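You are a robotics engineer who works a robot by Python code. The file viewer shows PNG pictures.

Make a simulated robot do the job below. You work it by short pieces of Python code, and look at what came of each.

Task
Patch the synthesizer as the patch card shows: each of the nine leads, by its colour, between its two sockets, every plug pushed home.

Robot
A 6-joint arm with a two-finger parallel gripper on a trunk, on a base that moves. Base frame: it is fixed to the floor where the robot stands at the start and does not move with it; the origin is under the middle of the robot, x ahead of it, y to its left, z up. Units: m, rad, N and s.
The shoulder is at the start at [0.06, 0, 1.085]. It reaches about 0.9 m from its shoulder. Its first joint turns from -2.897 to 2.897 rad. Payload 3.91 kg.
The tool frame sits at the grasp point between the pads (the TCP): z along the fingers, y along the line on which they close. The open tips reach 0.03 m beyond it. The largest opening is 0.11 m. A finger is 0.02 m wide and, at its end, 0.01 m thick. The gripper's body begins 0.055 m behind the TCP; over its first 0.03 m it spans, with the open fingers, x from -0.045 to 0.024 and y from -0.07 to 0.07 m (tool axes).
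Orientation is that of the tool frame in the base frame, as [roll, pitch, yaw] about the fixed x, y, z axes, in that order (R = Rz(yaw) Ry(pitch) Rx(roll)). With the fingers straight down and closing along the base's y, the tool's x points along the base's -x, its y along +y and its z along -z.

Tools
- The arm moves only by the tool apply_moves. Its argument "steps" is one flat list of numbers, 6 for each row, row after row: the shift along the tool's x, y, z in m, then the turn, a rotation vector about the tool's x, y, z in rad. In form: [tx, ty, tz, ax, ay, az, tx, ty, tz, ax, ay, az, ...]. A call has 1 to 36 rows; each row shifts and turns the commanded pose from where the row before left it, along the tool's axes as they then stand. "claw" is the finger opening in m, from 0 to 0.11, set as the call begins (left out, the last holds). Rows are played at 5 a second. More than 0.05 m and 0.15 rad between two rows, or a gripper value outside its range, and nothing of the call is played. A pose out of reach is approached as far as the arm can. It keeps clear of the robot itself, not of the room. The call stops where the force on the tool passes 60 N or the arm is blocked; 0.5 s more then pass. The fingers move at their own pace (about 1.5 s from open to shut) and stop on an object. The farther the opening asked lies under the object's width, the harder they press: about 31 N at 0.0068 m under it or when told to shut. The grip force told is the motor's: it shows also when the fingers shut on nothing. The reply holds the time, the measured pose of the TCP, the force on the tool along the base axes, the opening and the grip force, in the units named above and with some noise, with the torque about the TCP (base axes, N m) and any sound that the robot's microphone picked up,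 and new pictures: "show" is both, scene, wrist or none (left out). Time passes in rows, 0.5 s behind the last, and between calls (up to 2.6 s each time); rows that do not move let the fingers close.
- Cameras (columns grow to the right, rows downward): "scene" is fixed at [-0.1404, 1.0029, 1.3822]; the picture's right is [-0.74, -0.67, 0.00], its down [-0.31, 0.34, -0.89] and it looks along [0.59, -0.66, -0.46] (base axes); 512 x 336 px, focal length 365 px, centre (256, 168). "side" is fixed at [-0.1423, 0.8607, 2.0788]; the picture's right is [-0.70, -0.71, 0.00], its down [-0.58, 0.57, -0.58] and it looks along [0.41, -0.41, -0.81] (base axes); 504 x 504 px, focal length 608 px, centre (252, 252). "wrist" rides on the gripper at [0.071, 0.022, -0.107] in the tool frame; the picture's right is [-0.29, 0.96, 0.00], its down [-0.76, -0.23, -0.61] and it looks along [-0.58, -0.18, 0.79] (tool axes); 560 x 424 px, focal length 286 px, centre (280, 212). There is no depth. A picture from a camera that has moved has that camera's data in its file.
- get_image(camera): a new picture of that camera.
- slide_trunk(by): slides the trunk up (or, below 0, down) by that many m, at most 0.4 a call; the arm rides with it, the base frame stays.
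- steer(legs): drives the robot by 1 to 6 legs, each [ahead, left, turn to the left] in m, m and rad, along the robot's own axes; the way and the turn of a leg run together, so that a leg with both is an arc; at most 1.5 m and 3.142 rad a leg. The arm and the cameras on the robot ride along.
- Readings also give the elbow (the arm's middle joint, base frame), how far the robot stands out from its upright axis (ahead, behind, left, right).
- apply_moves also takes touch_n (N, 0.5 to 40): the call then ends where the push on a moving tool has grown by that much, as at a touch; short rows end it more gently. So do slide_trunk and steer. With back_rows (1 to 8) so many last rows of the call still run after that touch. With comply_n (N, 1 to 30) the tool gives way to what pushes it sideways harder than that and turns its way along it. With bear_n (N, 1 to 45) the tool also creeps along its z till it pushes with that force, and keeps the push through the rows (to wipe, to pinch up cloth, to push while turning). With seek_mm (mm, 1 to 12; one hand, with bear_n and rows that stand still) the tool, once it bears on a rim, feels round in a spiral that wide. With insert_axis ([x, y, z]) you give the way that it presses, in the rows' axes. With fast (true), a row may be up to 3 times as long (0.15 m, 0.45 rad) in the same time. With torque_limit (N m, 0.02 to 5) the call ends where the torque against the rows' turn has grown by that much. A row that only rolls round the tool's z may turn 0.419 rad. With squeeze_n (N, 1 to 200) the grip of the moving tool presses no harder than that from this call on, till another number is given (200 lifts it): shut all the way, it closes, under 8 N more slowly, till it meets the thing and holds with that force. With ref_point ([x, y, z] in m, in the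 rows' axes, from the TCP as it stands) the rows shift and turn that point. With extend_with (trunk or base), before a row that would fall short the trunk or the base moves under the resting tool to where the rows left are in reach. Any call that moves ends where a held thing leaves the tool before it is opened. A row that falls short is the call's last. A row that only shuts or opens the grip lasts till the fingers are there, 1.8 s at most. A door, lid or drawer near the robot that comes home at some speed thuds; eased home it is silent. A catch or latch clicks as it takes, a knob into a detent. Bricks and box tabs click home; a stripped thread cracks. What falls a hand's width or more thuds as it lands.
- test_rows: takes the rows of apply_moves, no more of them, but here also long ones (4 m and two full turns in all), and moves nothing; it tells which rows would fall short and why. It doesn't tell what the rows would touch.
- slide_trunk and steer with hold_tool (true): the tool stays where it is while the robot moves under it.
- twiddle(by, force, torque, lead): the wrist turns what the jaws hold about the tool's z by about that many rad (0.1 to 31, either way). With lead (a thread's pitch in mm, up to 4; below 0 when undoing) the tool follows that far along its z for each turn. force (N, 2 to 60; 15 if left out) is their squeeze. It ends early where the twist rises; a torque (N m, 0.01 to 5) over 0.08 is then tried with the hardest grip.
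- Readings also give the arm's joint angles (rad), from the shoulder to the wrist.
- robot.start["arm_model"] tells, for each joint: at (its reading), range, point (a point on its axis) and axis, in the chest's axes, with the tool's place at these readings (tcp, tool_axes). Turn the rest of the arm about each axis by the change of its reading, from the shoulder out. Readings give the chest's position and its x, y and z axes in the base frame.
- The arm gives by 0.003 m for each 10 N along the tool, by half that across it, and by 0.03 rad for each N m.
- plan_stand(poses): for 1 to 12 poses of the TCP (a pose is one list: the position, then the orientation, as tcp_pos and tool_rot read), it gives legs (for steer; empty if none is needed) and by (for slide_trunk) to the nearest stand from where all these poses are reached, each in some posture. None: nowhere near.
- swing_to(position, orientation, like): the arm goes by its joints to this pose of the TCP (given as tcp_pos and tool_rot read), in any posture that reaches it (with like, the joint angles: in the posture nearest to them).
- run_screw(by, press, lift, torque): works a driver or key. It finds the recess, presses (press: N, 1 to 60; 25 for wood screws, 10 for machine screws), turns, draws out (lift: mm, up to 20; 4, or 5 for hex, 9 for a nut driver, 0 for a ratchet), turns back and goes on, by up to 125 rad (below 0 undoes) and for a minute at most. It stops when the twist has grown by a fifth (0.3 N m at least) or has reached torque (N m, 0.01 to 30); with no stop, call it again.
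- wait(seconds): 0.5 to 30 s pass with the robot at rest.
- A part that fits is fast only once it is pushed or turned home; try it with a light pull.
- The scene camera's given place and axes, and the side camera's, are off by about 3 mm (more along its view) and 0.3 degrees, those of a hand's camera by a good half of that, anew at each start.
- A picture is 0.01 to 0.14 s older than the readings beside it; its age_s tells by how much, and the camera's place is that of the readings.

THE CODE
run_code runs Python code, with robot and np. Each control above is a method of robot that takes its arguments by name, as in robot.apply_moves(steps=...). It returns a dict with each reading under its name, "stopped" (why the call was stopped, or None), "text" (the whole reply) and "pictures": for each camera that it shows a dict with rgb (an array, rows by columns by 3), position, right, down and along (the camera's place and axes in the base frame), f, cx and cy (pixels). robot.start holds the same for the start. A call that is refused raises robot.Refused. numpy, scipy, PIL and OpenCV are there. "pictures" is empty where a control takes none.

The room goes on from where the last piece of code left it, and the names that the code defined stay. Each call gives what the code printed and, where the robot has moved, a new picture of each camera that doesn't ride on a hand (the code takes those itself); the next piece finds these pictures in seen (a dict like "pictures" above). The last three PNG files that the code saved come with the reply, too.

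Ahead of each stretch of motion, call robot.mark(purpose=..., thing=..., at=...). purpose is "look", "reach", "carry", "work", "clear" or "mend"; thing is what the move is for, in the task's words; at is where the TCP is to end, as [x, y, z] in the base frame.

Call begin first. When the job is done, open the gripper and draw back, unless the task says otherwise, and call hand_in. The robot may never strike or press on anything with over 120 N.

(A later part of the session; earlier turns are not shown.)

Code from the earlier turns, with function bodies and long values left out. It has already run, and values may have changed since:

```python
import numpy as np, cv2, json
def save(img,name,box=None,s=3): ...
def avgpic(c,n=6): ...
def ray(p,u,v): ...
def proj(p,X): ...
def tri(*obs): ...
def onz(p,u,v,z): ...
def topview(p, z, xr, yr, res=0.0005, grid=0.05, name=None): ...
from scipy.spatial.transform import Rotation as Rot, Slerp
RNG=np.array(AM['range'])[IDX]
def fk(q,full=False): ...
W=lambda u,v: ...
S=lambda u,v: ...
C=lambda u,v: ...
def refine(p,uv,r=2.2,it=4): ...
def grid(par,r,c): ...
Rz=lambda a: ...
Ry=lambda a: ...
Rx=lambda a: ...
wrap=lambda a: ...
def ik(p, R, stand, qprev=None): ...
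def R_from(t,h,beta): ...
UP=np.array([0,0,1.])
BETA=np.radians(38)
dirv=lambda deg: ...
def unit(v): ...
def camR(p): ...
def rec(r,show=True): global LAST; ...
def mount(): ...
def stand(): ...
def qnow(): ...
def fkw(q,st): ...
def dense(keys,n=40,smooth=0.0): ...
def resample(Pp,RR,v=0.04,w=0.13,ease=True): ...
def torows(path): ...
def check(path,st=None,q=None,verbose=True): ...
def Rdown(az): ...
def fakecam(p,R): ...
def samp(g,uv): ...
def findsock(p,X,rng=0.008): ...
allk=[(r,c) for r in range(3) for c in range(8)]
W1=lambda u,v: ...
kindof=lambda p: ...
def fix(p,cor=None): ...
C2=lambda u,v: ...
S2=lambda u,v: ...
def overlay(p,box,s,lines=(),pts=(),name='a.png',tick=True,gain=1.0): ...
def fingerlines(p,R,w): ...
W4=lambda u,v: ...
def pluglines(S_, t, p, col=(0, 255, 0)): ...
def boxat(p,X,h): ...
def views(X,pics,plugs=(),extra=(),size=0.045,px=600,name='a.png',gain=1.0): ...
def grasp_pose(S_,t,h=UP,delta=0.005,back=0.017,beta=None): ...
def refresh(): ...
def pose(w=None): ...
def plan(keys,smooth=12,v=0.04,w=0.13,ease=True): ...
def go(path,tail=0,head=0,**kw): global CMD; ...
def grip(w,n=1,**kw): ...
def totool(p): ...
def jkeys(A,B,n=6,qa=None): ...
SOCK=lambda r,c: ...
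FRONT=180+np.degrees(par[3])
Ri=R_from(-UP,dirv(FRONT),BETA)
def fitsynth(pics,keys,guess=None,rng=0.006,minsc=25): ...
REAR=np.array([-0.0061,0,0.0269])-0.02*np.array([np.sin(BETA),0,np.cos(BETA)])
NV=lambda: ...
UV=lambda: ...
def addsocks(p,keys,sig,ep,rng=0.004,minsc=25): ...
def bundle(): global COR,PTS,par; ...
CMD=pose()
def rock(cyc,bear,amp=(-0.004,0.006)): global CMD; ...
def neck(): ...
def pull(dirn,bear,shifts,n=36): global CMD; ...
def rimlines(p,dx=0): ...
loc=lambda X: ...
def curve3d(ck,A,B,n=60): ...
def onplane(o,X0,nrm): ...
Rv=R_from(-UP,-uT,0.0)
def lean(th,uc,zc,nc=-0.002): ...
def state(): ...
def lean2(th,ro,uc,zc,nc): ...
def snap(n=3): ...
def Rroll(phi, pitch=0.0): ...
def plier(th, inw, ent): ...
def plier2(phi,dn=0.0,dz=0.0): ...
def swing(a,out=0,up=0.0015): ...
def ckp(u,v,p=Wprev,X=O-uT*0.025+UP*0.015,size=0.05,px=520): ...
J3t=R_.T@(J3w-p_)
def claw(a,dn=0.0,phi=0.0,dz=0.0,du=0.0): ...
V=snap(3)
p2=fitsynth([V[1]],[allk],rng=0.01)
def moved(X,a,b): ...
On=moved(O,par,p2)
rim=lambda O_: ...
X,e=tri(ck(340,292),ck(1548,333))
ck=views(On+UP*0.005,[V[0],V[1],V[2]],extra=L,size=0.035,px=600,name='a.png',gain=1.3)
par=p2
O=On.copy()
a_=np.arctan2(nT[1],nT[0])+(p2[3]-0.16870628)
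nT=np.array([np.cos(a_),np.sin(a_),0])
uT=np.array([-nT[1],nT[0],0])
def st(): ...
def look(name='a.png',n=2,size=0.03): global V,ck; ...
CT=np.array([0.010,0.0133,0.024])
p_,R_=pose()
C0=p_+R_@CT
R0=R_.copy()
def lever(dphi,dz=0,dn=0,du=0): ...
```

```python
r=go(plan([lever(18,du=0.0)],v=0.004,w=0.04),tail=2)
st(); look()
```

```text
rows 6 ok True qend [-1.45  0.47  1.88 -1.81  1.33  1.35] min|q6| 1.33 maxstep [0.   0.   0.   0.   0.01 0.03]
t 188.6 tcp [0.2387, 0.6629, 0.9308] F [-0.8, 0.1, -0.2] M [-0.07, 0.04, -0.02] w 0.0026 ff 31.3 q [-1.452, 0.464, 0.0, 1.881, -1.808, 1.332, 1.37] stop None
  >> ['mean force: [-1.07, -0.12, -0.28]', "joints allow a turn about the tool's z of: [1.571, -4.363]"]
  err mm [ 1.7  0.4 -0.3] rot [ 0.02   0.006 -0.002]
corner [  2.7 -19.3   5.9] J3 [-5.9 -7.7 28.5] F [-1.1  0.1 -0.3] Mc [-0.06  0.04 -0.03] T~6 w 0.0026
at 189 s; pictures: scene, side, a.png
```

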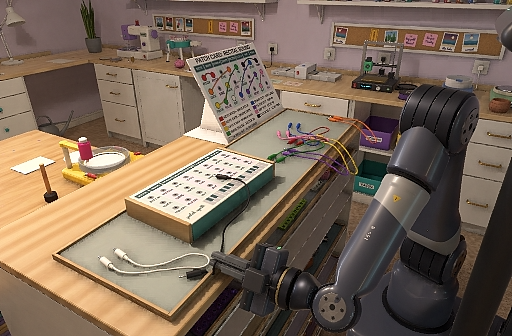

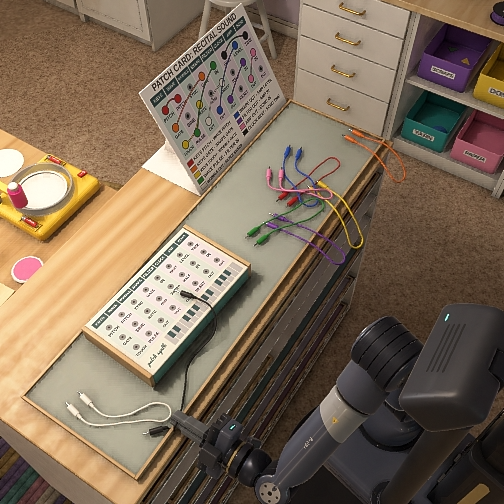

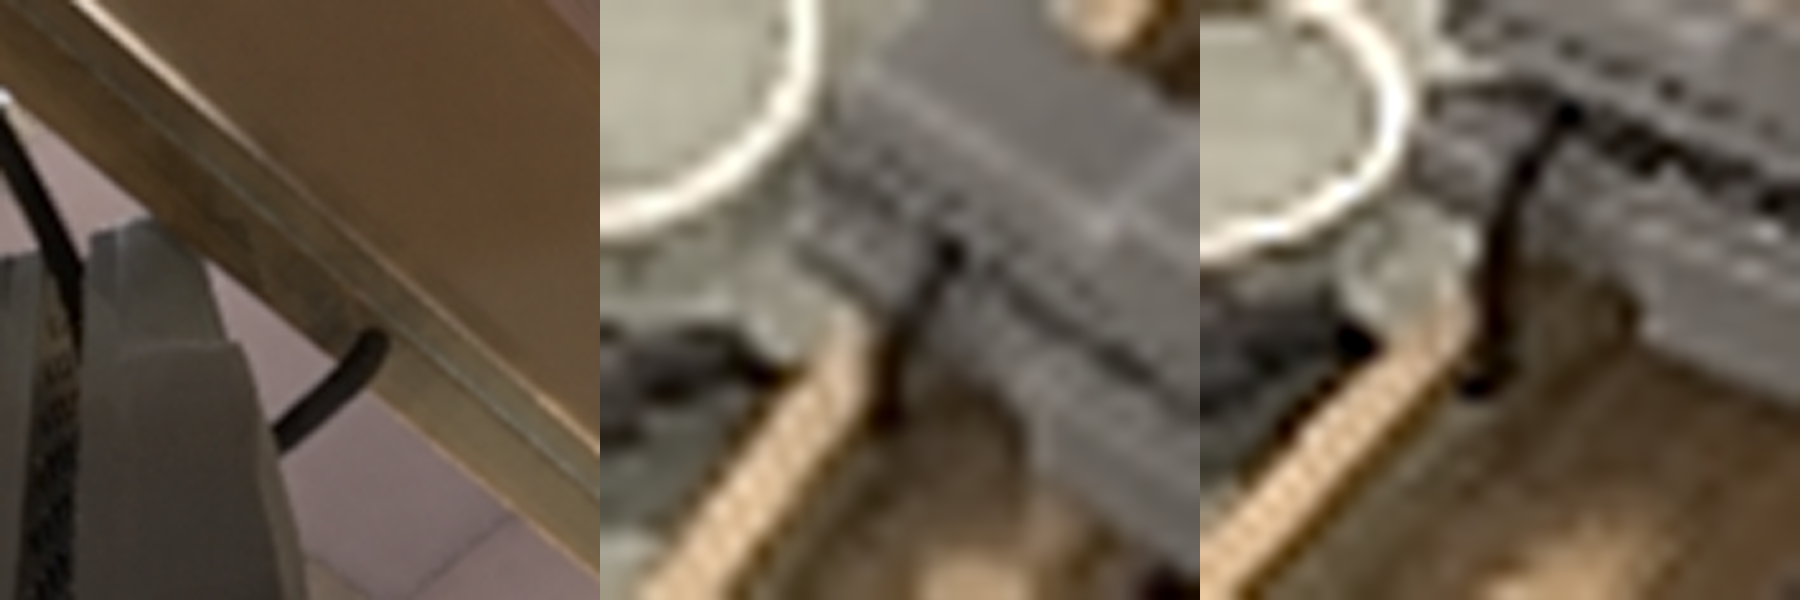

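```python
r=go(plan([lever(18,dz=0.012,dn=0.004,du=0.004)],v=0.003,w=0.04),tail=2,touch_n=7)
st(); look()
```

```text
rows 6 ok True qend [-1.45  0.45  1.86 -1.8   1.32  1.31] min|q6| 1.32 maxstep [0.   0.   0.01 0.   0.   0.02]
t 190.2 tcp [0.2392, 0.6655, 0.9353] F [-0.9, 0.6, 0.1] M [-0.02, 0.01, 0.0] w 0.0026 ff 30.7 q [-1.449, 0.459, 0.0, 1.868, -1.805, 1.325, 1.347] stop stopped in row 6: the force on the tool changed by as much as was asked; the commanded pose now lies on the row's line, as far along as the tool got
  >> ["joints allow a turn about the tool's z of: [1.571, -4.363]", "stopped in row 6: the force on the tool changed by as much as was asked; the commanded pose now lies on the row's line, as far along as the tool got"]
  err mm [ 0.1 -2.1 -7.2] rot [ 0.016  0.006 -0.003]
corner [  4.6 -17.5  10.8] J3 [-4.  -5.8 33.4] F [-0.7  0.8  0.1] Mc [-0.03  0.   -0.02] T~3 w 0.0026
at 193 s; pictures: scene, side, a.png
```

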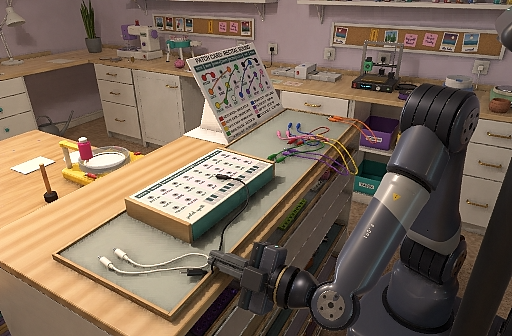

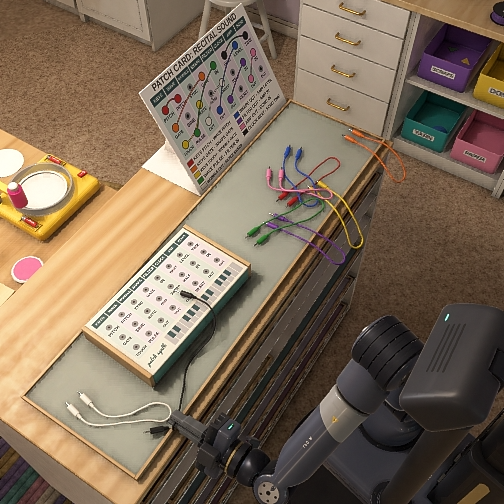

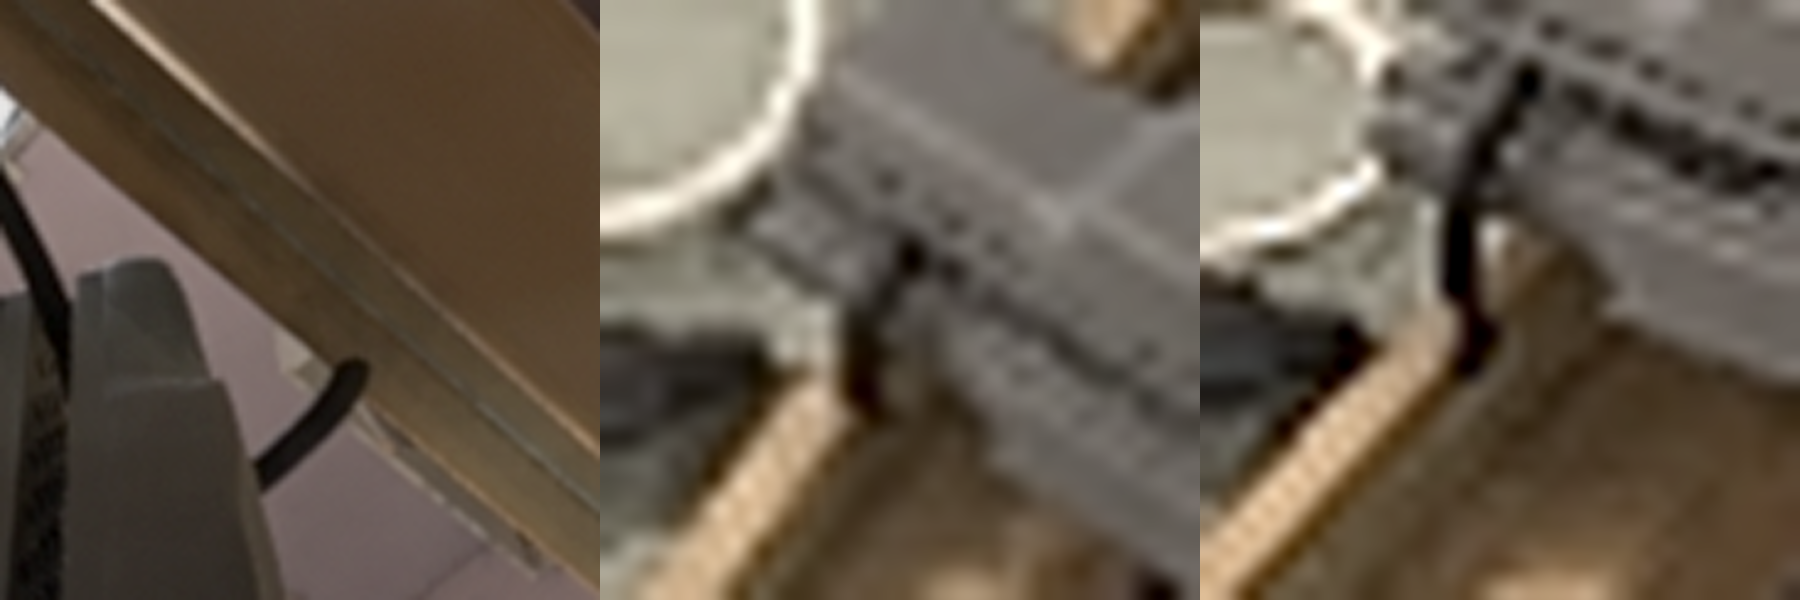

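```python
r=go(plan([lever(18,dz=0.020,dn=0.010,du=0.005)],v=0.004,w=0.04),tail=2,touch_n=9)
st(); look()
```

```text
rows 6 ok True qend [-1.43  0.44  1.84 -1.81  1.3   1.28] min|q6| 1.30 maxstep [0.01 0.01 0.01 0.   0.01 0.01]
t 195.1 tcp [0.24, 0.6662, 0.9391] F [0.7, 0.1, 0.2] M [-0.03, 0.01, 0.03] w 0.0026 ff 30.8 q [-1.449, 0.45, 0.0, 1.864, -1.801, 1.319, 1.333] stop stopped in row 4: the force on the tool changed by as much as was asked; the commanded pose now lies on the row's line, as far along as the tool got
  >> ["joints allow a turn about the tool's z of: [1.571, -4.189]", "stopped in row 4: the force on the tool changed by as much as was asked; the commanded pose now lies on the row's line, as far along as the tool got"]
  err mm [ -5.6  -5.  -12.2] rot [ 0.015  0.008 -0.001]
corner [  4.4 -18.1  14. ] J3 [-4.1 -6.4 36.6] F [ 0.7 -0.1  0.2] Mc [-0.03  0.03  0.03] T~2 w 0.0026
at 195 s; pictures: scene, side, a.png
```

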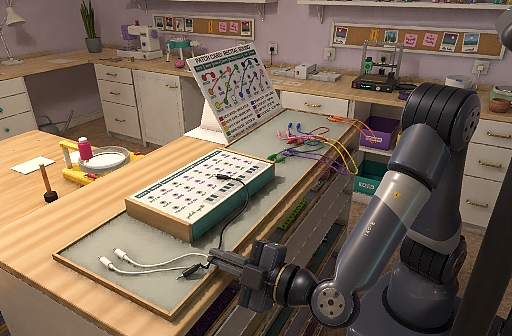

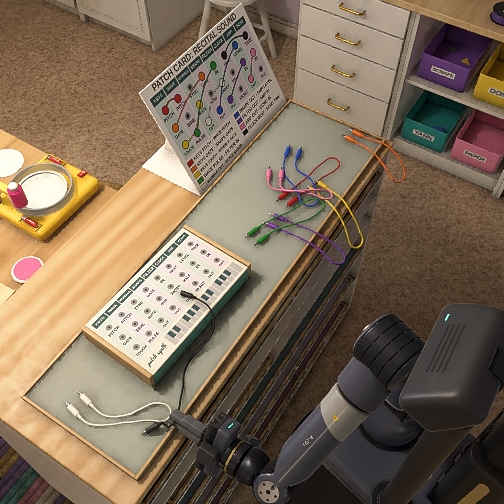

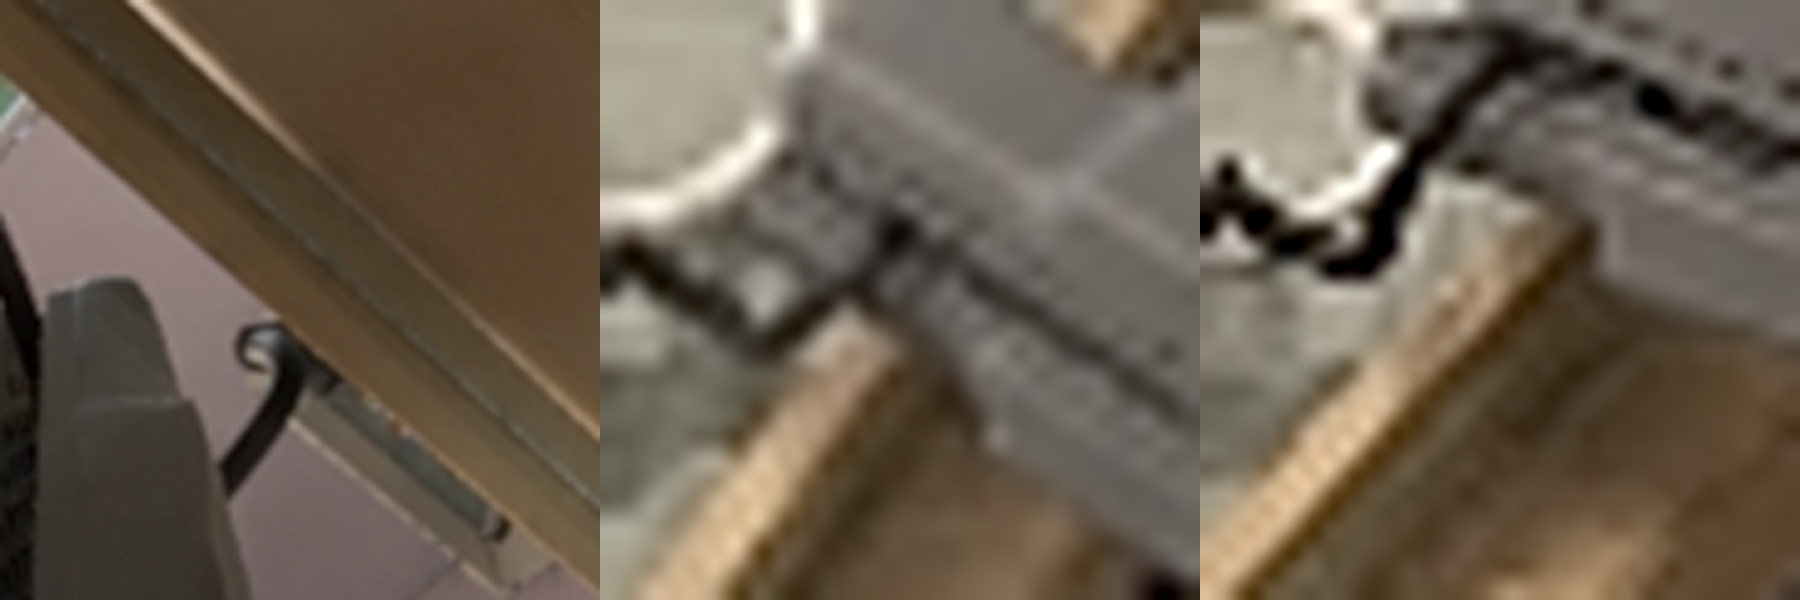

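```python
print(FRONT, Rv, SOCK(2,0),SOCK(0,7), REAR)
```

```text
189.3296780020511 [[ 0.227  -0.9739 -0.    ]
 [-0.9739 -0.227   0.    ]
 [ 0.      0.     -1.    ]] [0.4242 0.6342 0.9541] [0.5415 0.3837 0.9541] [-0.0184  0.      0.0111]
at 195 s; pictures: none, as the robot has not moved
```

```python
FRONT=np.degrees(par[3])+180
def clawat(X,a,phi=0,yaw=0):
    R=Rot.from_rotvec(UP*np.radians(yaw)).as_matrix()@Rot.from_rotvec(nT*np.radians(phi)).as_matrix()@Rot.from_rotvec(-uT*np.radians(a)).as_matrix()@Rv
    return (X-R@J3t,R)
p_,R_=pose(); Jn=p_+R_@J3t
T=SOCK(2,1.3)-NV()*0.012+UP*0.118
keys=[clawat(Jn+UP*0.10+nT*0.015-uT*0.01,65,12),clawat((Jn+T)/2*[1,1,0]+UP*1.075,45,3),clawat(T,30,0)]
path=plan(keys,v=0.025,w=0.1)
robot.mark(purpose='carry',thing='black lead (freed end)',at=[float(x) for x in path[-1][0]])
r=go(path,tail=2)
V=snap(2)
ck=views(T-UP*0.05,[V[0],V[1],V[2]],size=0.09,px=600,name='a.png',gain=1.2)
```

```text
rows 15 ok True qend [-0.72  0.35  0.95 -0.25  1.38 -1.09] min|q6| 0.98 maxstep [0.08 0.08 0.09 0.17 0.09 0.23]
t 198.8 tcp [0.4162, 0.5715, 1.0875] F [-0.3, -0.1, 0.7] M [0.02, 0.04, 0.03] w 0.0026 ff 31.1 q [-0.726, 0.34, 0.0, 0.956, -0.255, 1.375, -1.086] stop None
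  >> ['mean force: [0.01, 0.01, 0.06]', "joints allow a turn about the tool's z of: [4.014, -1.92]"]
  err mm [-0.4 -0.2  1.4] rot [-0.002 -0.01   0.005]
at 199 s; pictures: scene, side, a.png
```

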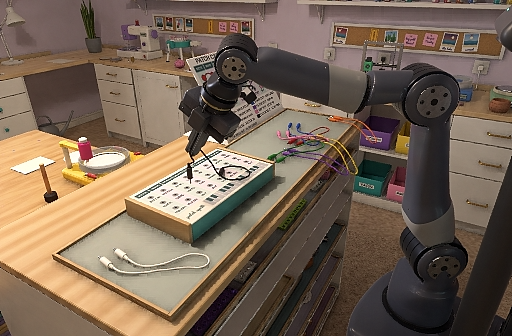

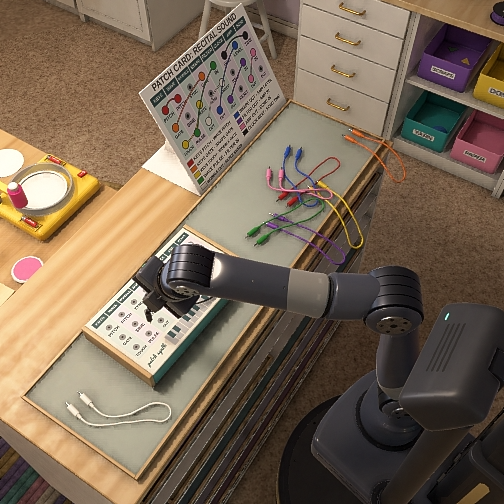

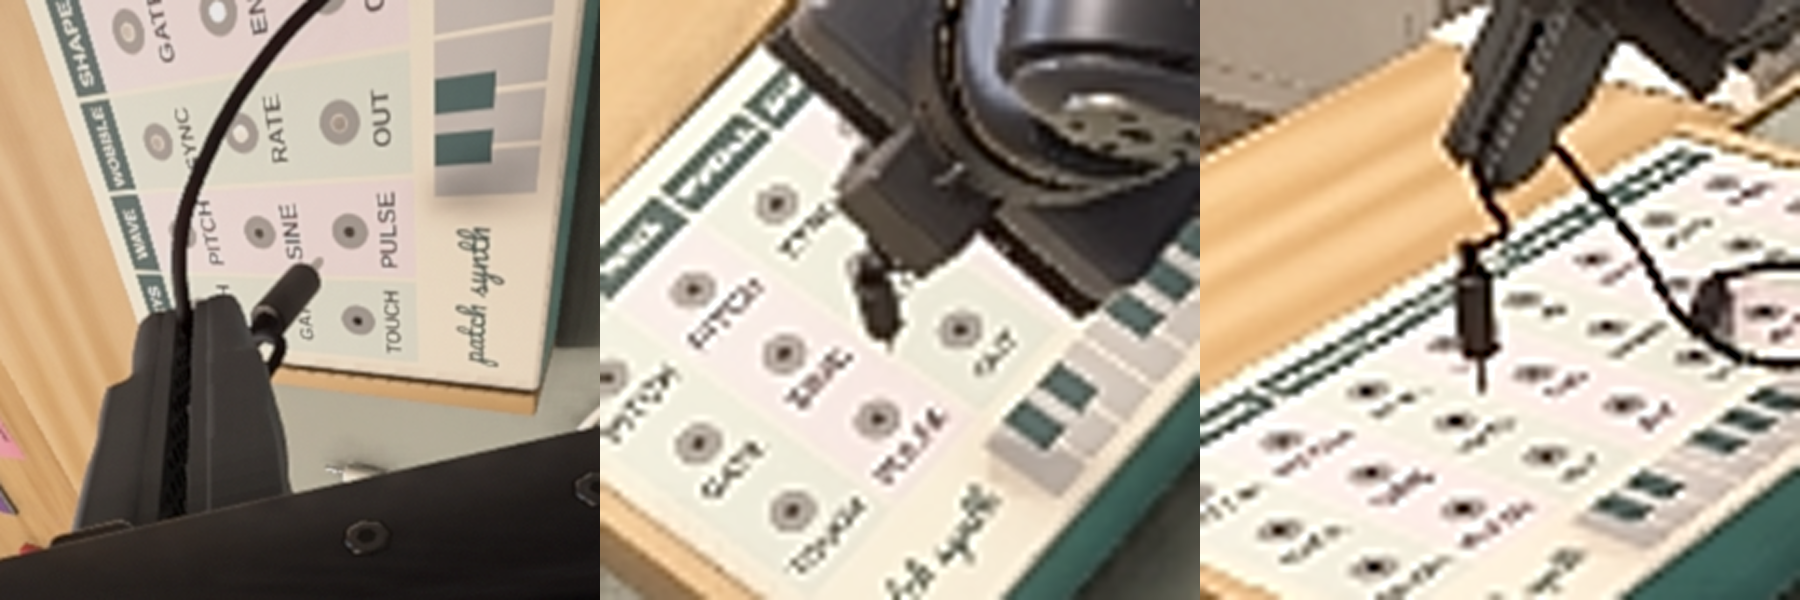

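```python
print([ (np.round(x,4),e) for x,e in [tri(ck(320,261),ck(891,349),ck(1481,393)), tri(ck(305,279),ck(1478,352)), tri(ck(272,312),ck(1474,280))]])
save(V[0]['rgb'],'w.png',None,2)
save(V[2]['rgb'],'c.png',(110,110,300,250),5)
```

```text
[(array([0.427 , 0.5878, 0.9919]), [0.0005, 0.0003, 0.0007]), (array([0.4271, 0.5872, 1.0054]), [0.0009, 0.0009]), (array([0.4278, 0.5857, 1.0283]), [0.001, 0.001])]
at 199 s; pictures: w.png, c.png
```

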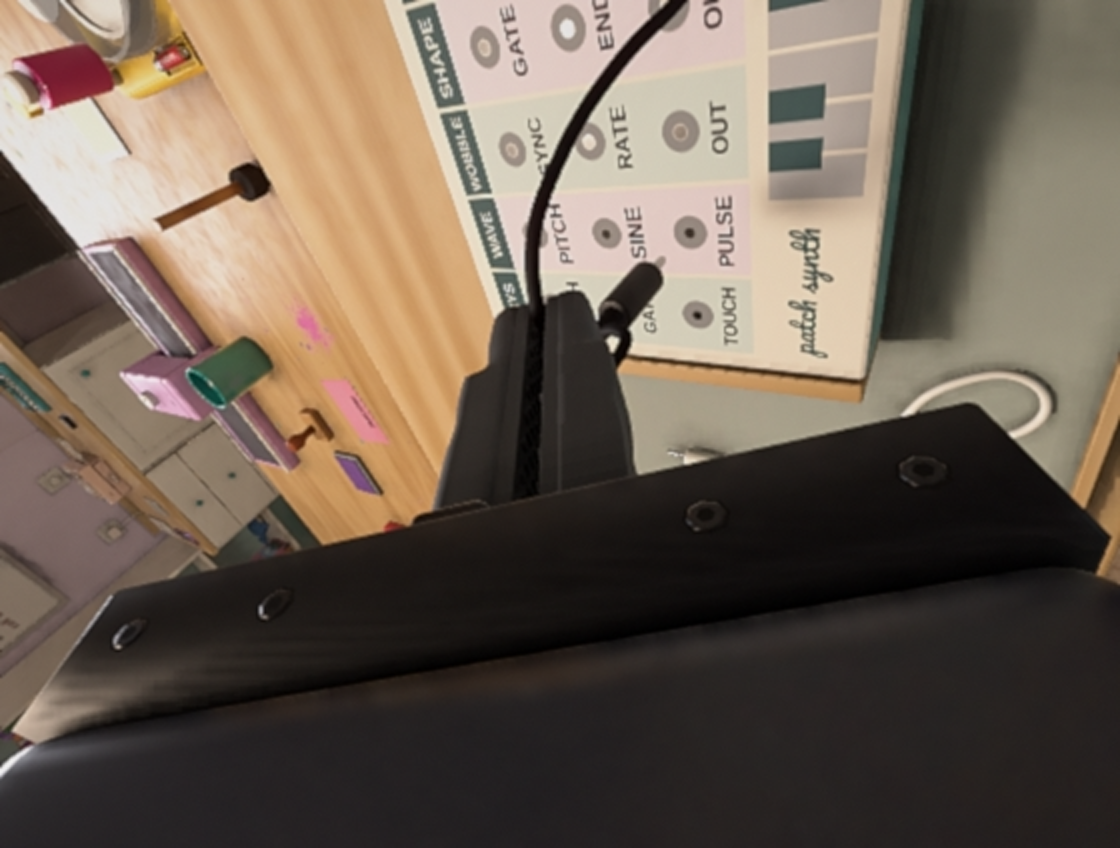

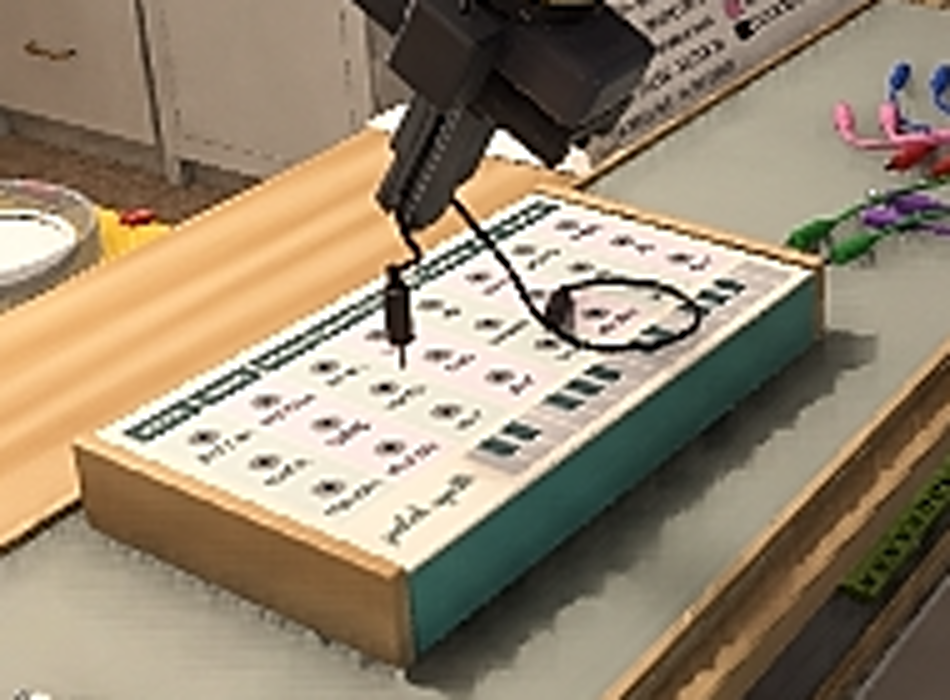

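```python
p_,R_=pose(); Jn=p_+R_@J3t; tip=np.array([0.427,0.5878,0.9919]); off=Jn-tip; print(off)
T0=SOCK(1.35,1.5); offh=off*[1,1,0]
keys=[clawat(T0+offh+UP*0.092,26),clawat(T0+offh+UP*0.079-NV()*0.004,24)]
for th,a in [(25,21),(45,18),(64,15)]:
    keys.append(clawat(T0+offh+0.076*(-NV()*np.sin(np.radians(th))+UP*np.cos(np.radians(th))),a))
path=plan(keys,smooth=4,v=0.014,w=0.1)
robot.mark(purpose='carry',thing='black lead (freed end)',at=[float(x) for x in path[-1][0]])
r=go(path,tail=1)
V=snap(2)
save(V[0]['rgb'],'w.png',None,2)
save(V[2]['rgb'],'c.png',(110,110,300,250),5)
```

```text
[-0.0072 -0.0044  0.0817]
rows 11 ok True qend [-0.69  0.35  1.14 -0.12  1.42 -1.1 ] min|q6| 1.38 maxstep [0.02 0.03 0.04 0.02 0.01 0.02]
t 202.0 tcp [0.3825, 0.5548, 1.0038] F [0.1, 0.2, -0.8] M [0.0, 0.0, 0.01] w 0.0026 ff 30.5 q [-0.693, 0.346, 0.0, 1.136, -0.124, 1.419, -1.101] stop None
  >> ["joints allow a turn about the tool's z of: [4.014, -1.745]"]
  err mm [1.6 0.4 2. ] rot [-0.001 -0.01   0.003]
at 203 s; pictures: scene, side, w.png, c.png
```

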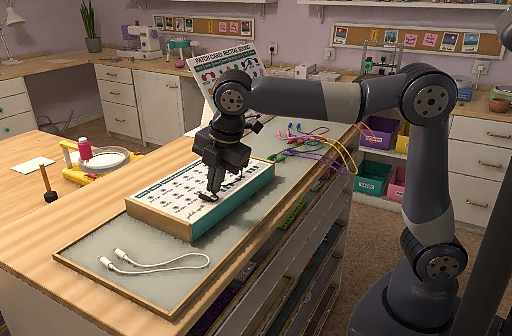

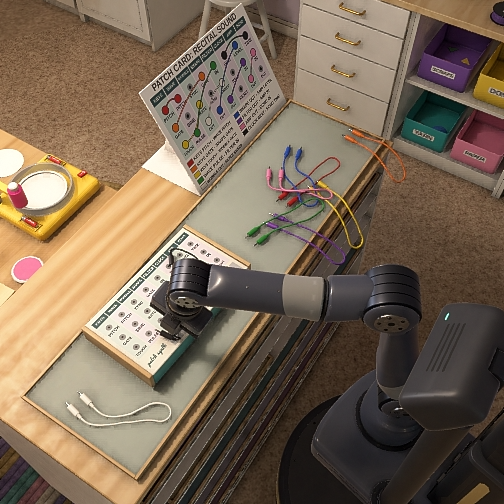

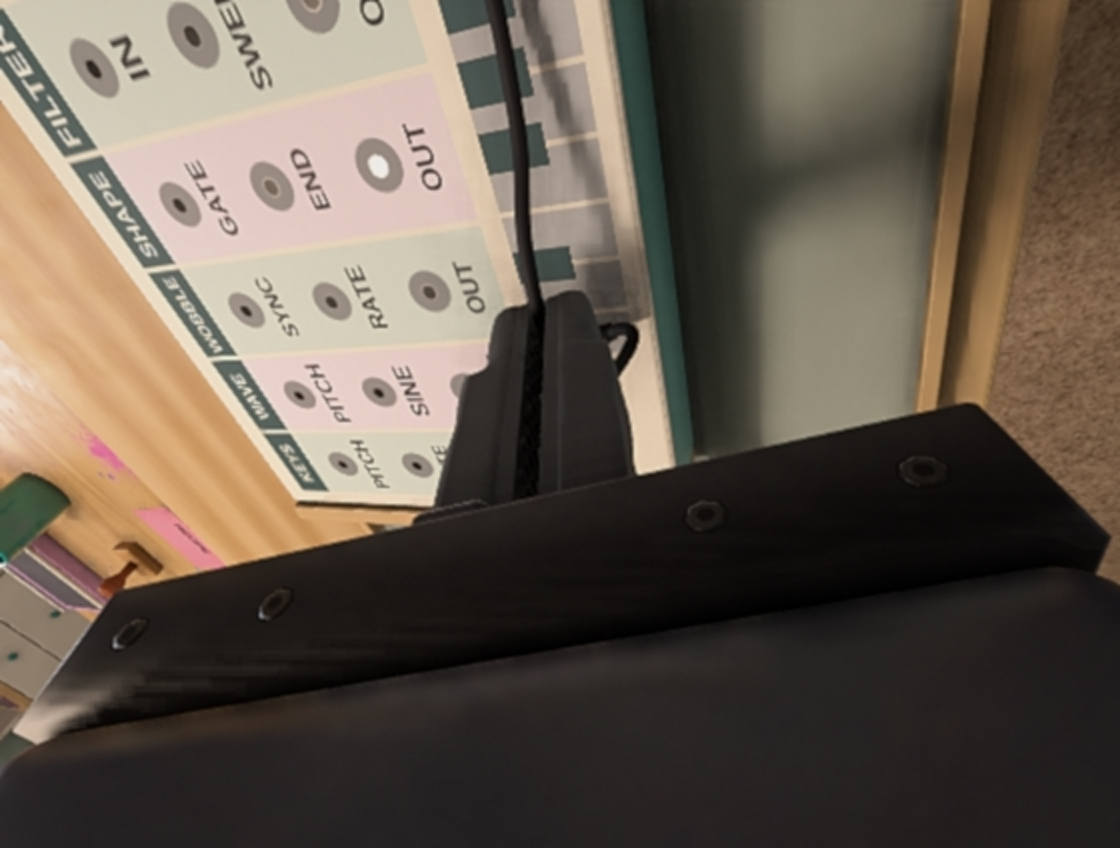

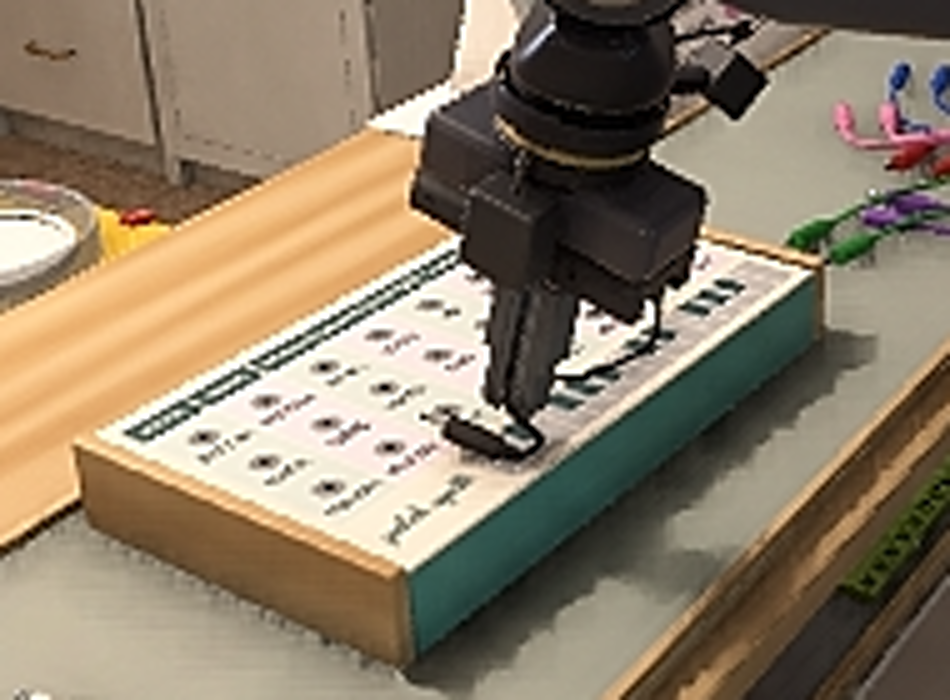

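```python
S=SOCK(2.1,1.45)+UP*0.0055; t=NV()
pg,Rg=grasp_pose(S,t)
pre=(pg-Rg[:,2]*0.05+UP*0.025,Rg)
p0,R0=CMD
Rs=Slerp([0,1],Rot.from_matrix([R0,Rg]))
keys=[(p0+UP*0.025,R0),(p0+UP*0.05-NV()*0.01,Rs(0.35).as_matrix()),pre]
path=plan(keys,smooth=8,v=0.025,w=0.13)
robot.mark(purpose='reach',thing='black lead, first plug',at=[float(x) for x in pg])
r=go(path,head=2,tail=1,claw=0.022)
V=snap(2)
save(V[0]['rgb'],'w.png',None,2)
save(V[2]['rgb'],'c.png',(110,110,300,250),5)
save(V[1]['rgb'],'s.png',(70,210,270,400),5)
```

```text
rows 15 ok True qend [-0.94  0.1   1.53 -0.77  0.93 -2.07] min|q6| 0.93 maxstep [0.03 0.02 0.05 0.06 0.06 0.08]
t 207.5 tcp [0.355, 0.569, 1.0351] F [0.1, -1.0, 0.1] M [0.03, 0.01, -0.02] w 0.0216 ff 0.0 q [-0.948, 0.103, 0.0, 1.532, -0.771, 0.93, -2.061] stop None
  >> ["joints allow a turn about the tool's z of: [5.061, -0.873]"]
  err mm [-0.9  1.3  0.5] rot [ 0.004 -0.003  0.004]
at 208 s; pictures: scene, side, w.png, c.png, s.png
```

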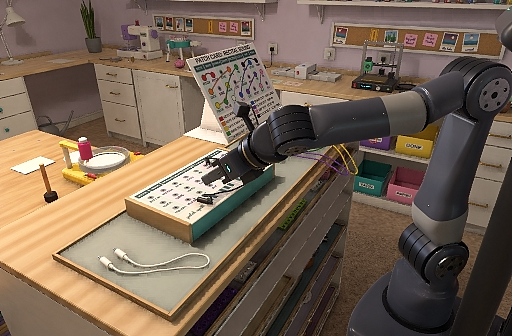

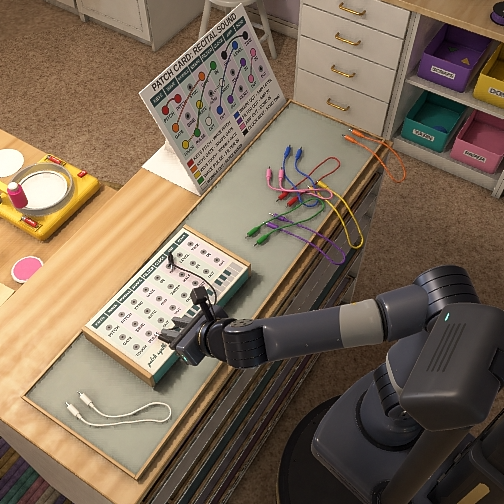

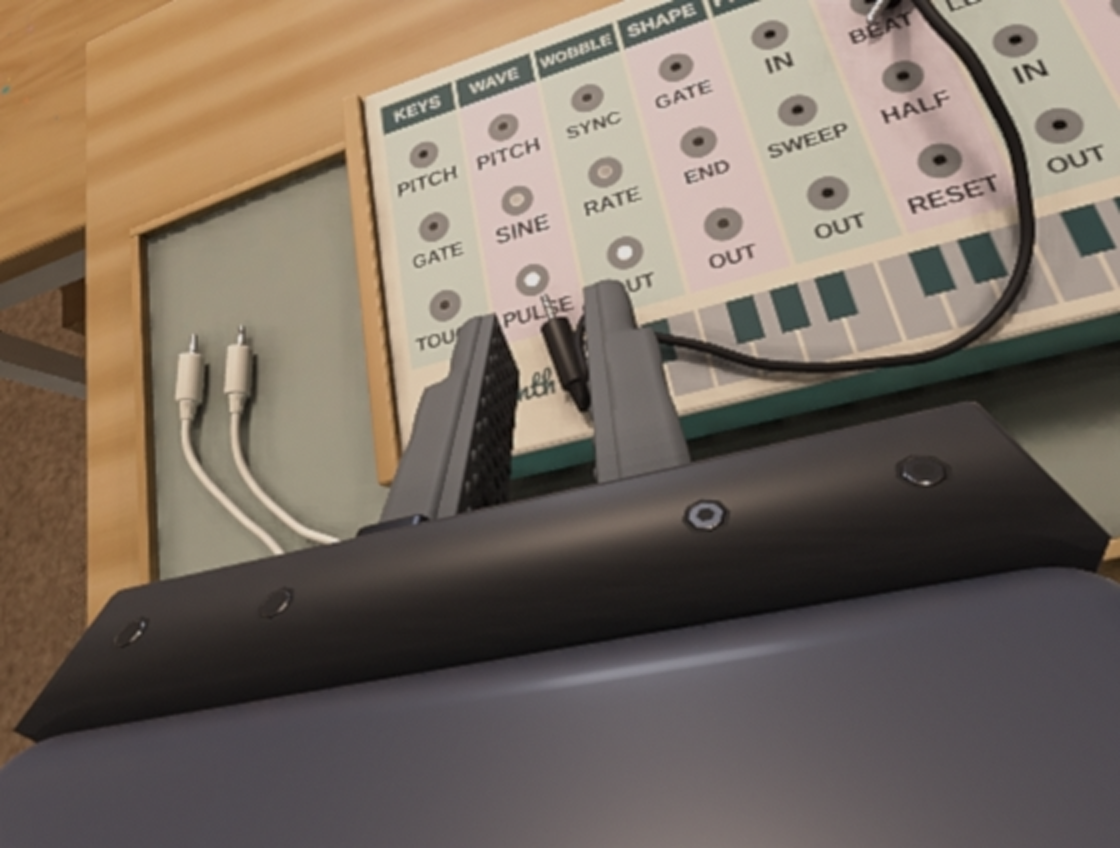

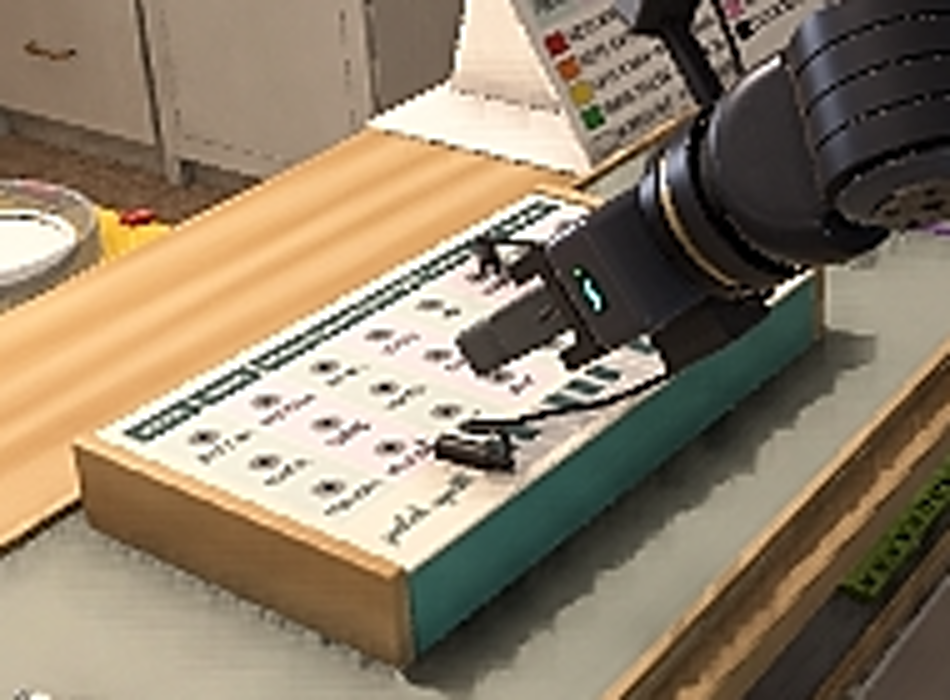

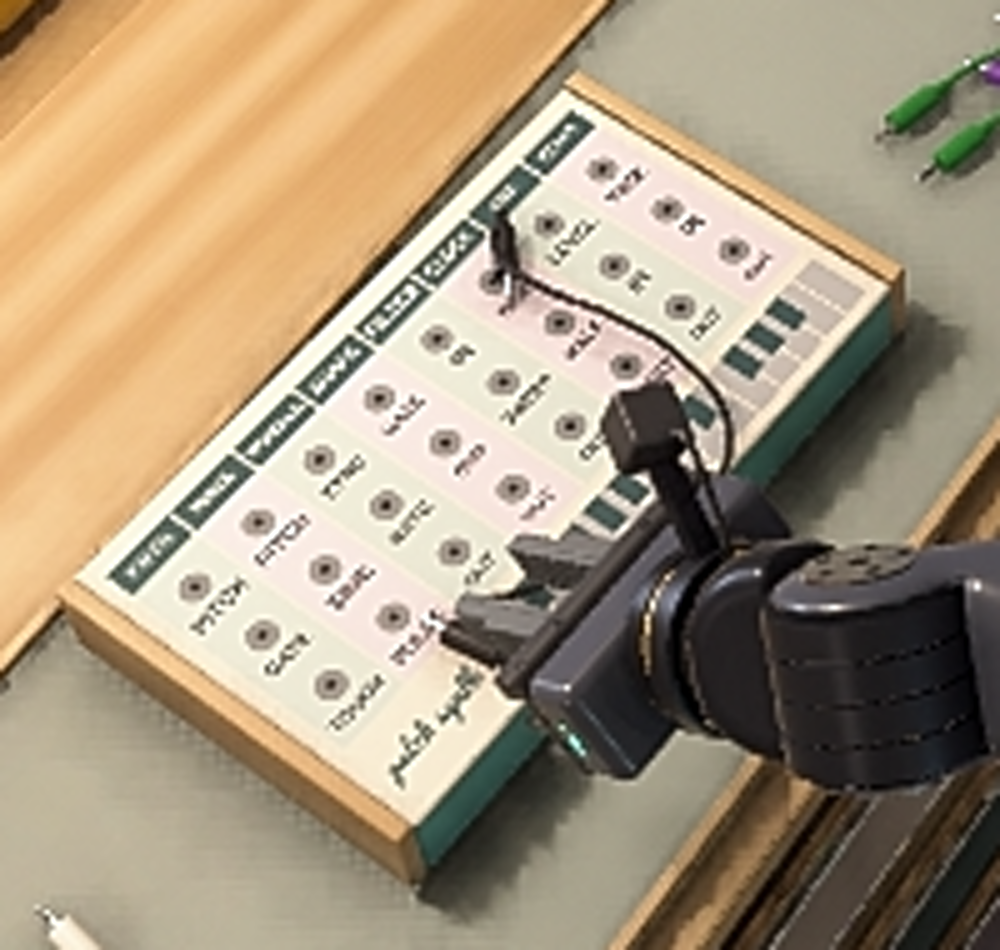

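```python
ckA=views(SOCK(2.5,1.2)+UP*0.005,V,size=0.04,px=600,name='a.png',gain=1.5)
ckB=views(SOCK(0,5.2)+UP*0.005,V,size=0.045,px=600,name='b.png',gain=1.5)
```

```text
at 208 s; pictures: a.png, b.png
```

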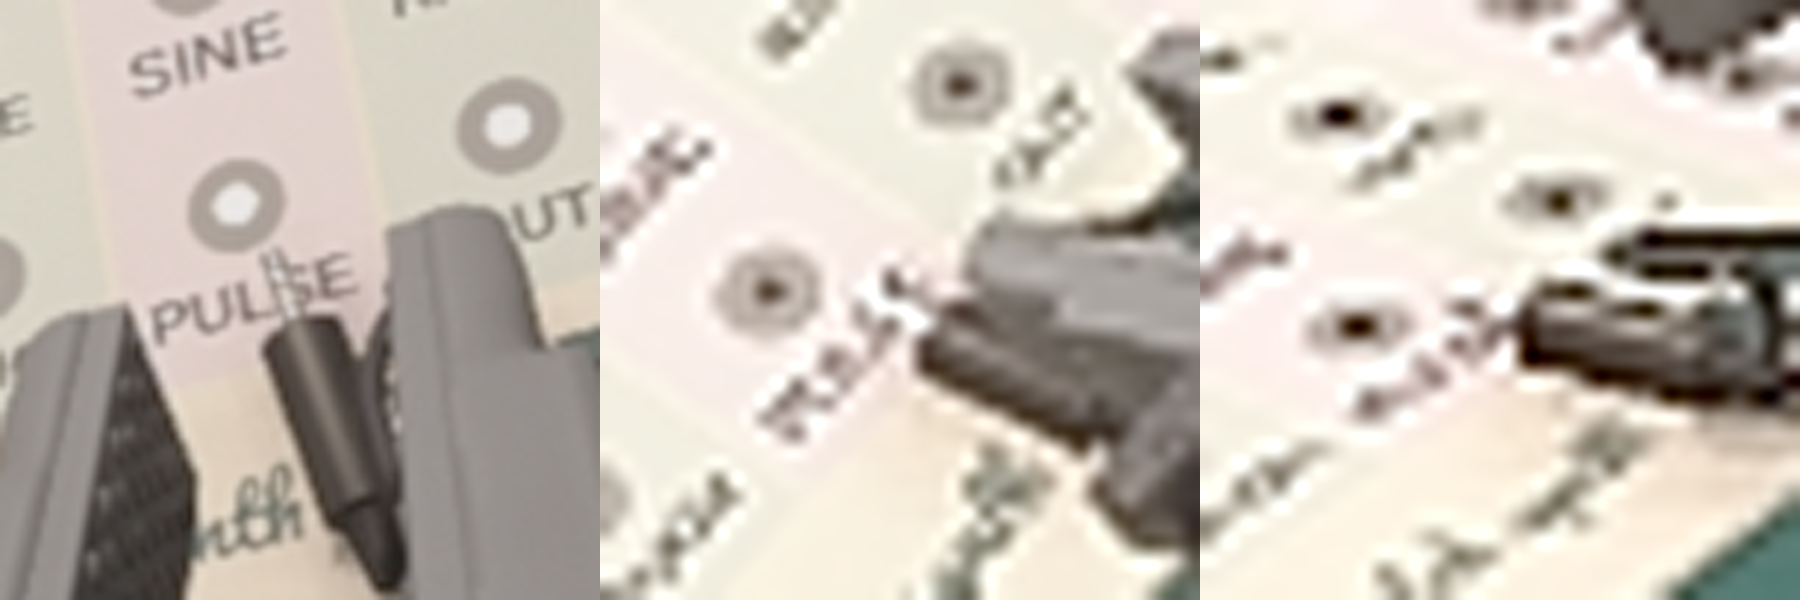

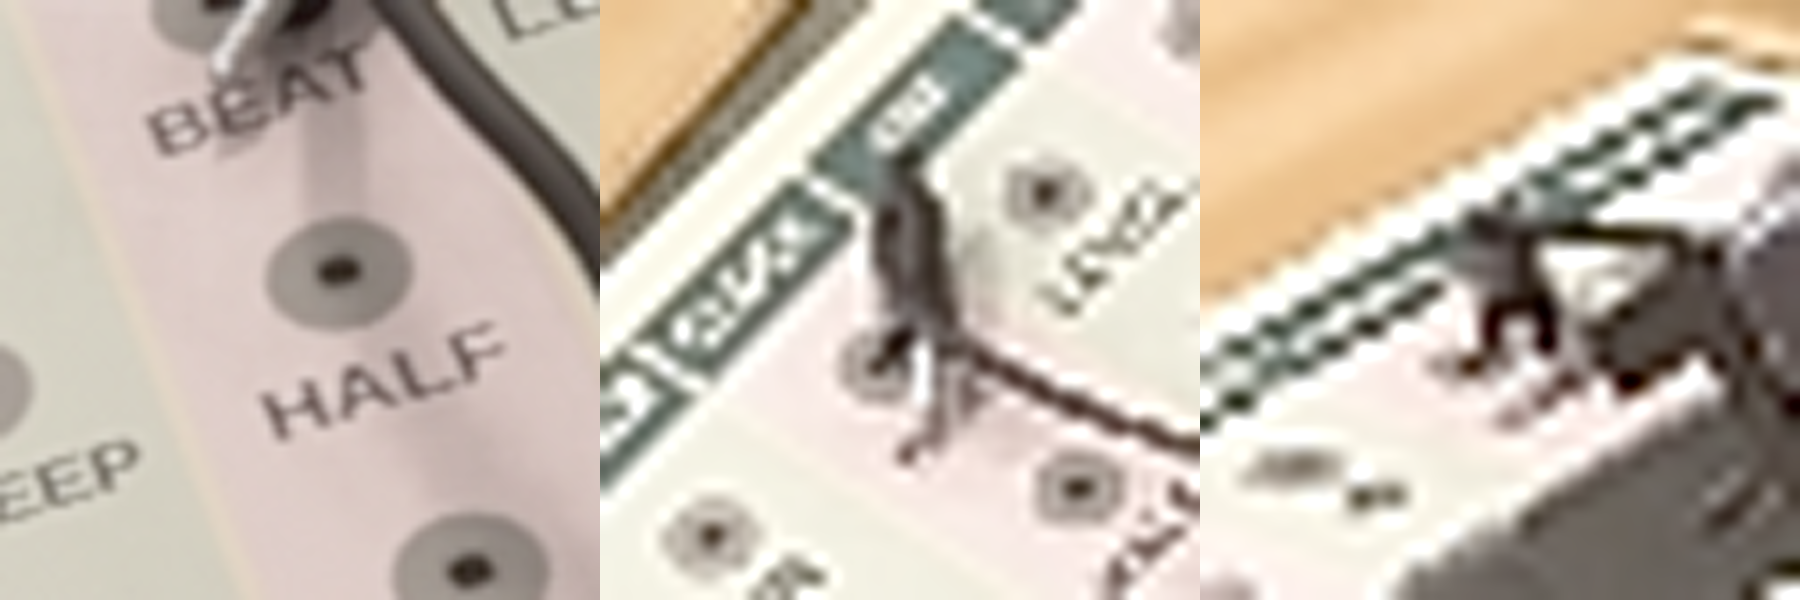

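```python
print(RNG)
print('tip',tri(ckB(214,70),ckB(925,395)))
zc=0.9541+0.0055
for nm,uv in [('tip',(925,398)),('sh',(918,325)),('rear',(908,200)),('neck',(905,155))]: print(nm,onz(*ckB(*uv),zc))
fs,fc=fix(V[1]),fix(V[2])
for nm,a,b in [('BL',(200.5,195.5),(227.5,145)),('TL',(139.5,93),(186,58)),('TR',(242,3.5),(254,42.5))]: print(nm,tri((fs,*a),(fc,*b)))
S1=onz(*ckB(918,325),zc); t1=unit(S1-onz(*ckB(908,200),zc)); print(np.degrees(np.arctan2(t1[1],t1[0])))
for az in (150,160,170):
    pg,Rg=grasp_pose(S1,dirv(az)); print(az,np.round(pg,3),np.round(pg-0.205*Rg[:,2],3),np.round(ik(pg,Rg,stand()),2))
Ri=R_from(-UP,dirv(FRONT),BETA); print(np.round(ik(SOCK(0,5)+UP*0.05,Ri,stand()),2))
```

```text
[[-2.8623  2.8623]
 [-1.4661  2.0595]
 [ 0.0349  2.6529]
 [-2.8623  2.8623]
 [-2.0071  2.0071]
 [-3.002   3.002 ]]
tip (array([0.5198, 0.4594, 0.9556]), [0.001, 0.001])
tip [0.5171 0.4601 0.9596]
sh [0.5277 0.4524 0.9596]
rear [0.546  0.4388 0.9596]
neck [0.5527 0.4338 0.9596]
BL (array([0.6711, 0.2438, 0.9014]), [0.0016, 0.0016])
TL (array([0.8074, 0.2799, 1.1694]), [0.0012, 0.0012])
TR (array([ 0.8984, -0.1323,  1.1638]), [0.001, 0.001])
143.39503246974704
Traceback (most recent call last):
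  File "code84", line 10, in <module>
    pg,Rg=grasp_pose(S1,dirv(az)); print(az,np.round(pg,3),np.round(pg-0.205*Rg[:,2],3),np.round(ik(pg,Rg,stand()),2))
                                                                                        ~~~~~~~~^^^^^^^^^^^^^^^^^^^^^
TypeError: unsupported operand type(s) for *: 'NoneType' and 'float'
at 208 s; pictures: none, as the robot has not moved
```

```python
S2=onz(*ckA(300,328),zc); R2=onz(*ckA(358,505),zc); print(S2,R2,np.linalg.norm(S2-R2)); t2=unit(S2-R2); l2=np.cross(UP,t2)
pl=lambda X:np.round(np.array([(X-S2)@t2,(X-S2)@l2,X[2]-0.9541])*1000,1)
for a,b in [((385,322),(1612,252)),((372,365),(1650,272)),((390,585),(1795,385)),((300,328),(1530,328))]:
    X,e=tri(ckA(*a),ckA(*b)); print(pl(X),e)
V=snap(8)
ckA=views(SOCK(2.7,1.4)+UP*0.008,[V[0],V[2]],size=0.04,px=850,name='a.png',gain=1.7)
```

```text
[0.4086 0.5864 0.9596] [0.3839 0.5795 0.9596] 0.025626097142463153
[ -5.9 -10.8  11.4] [0.0005, 0.0005]
[-12.3  -7.9  12.3] [0.0006, 0.0006]
[-37.7  -1.    6.9] [0.0004, 0.0004]
[0.1 0.  4.9] [0.0001, 0.0001]
at 208 s; pictures: a.png
```

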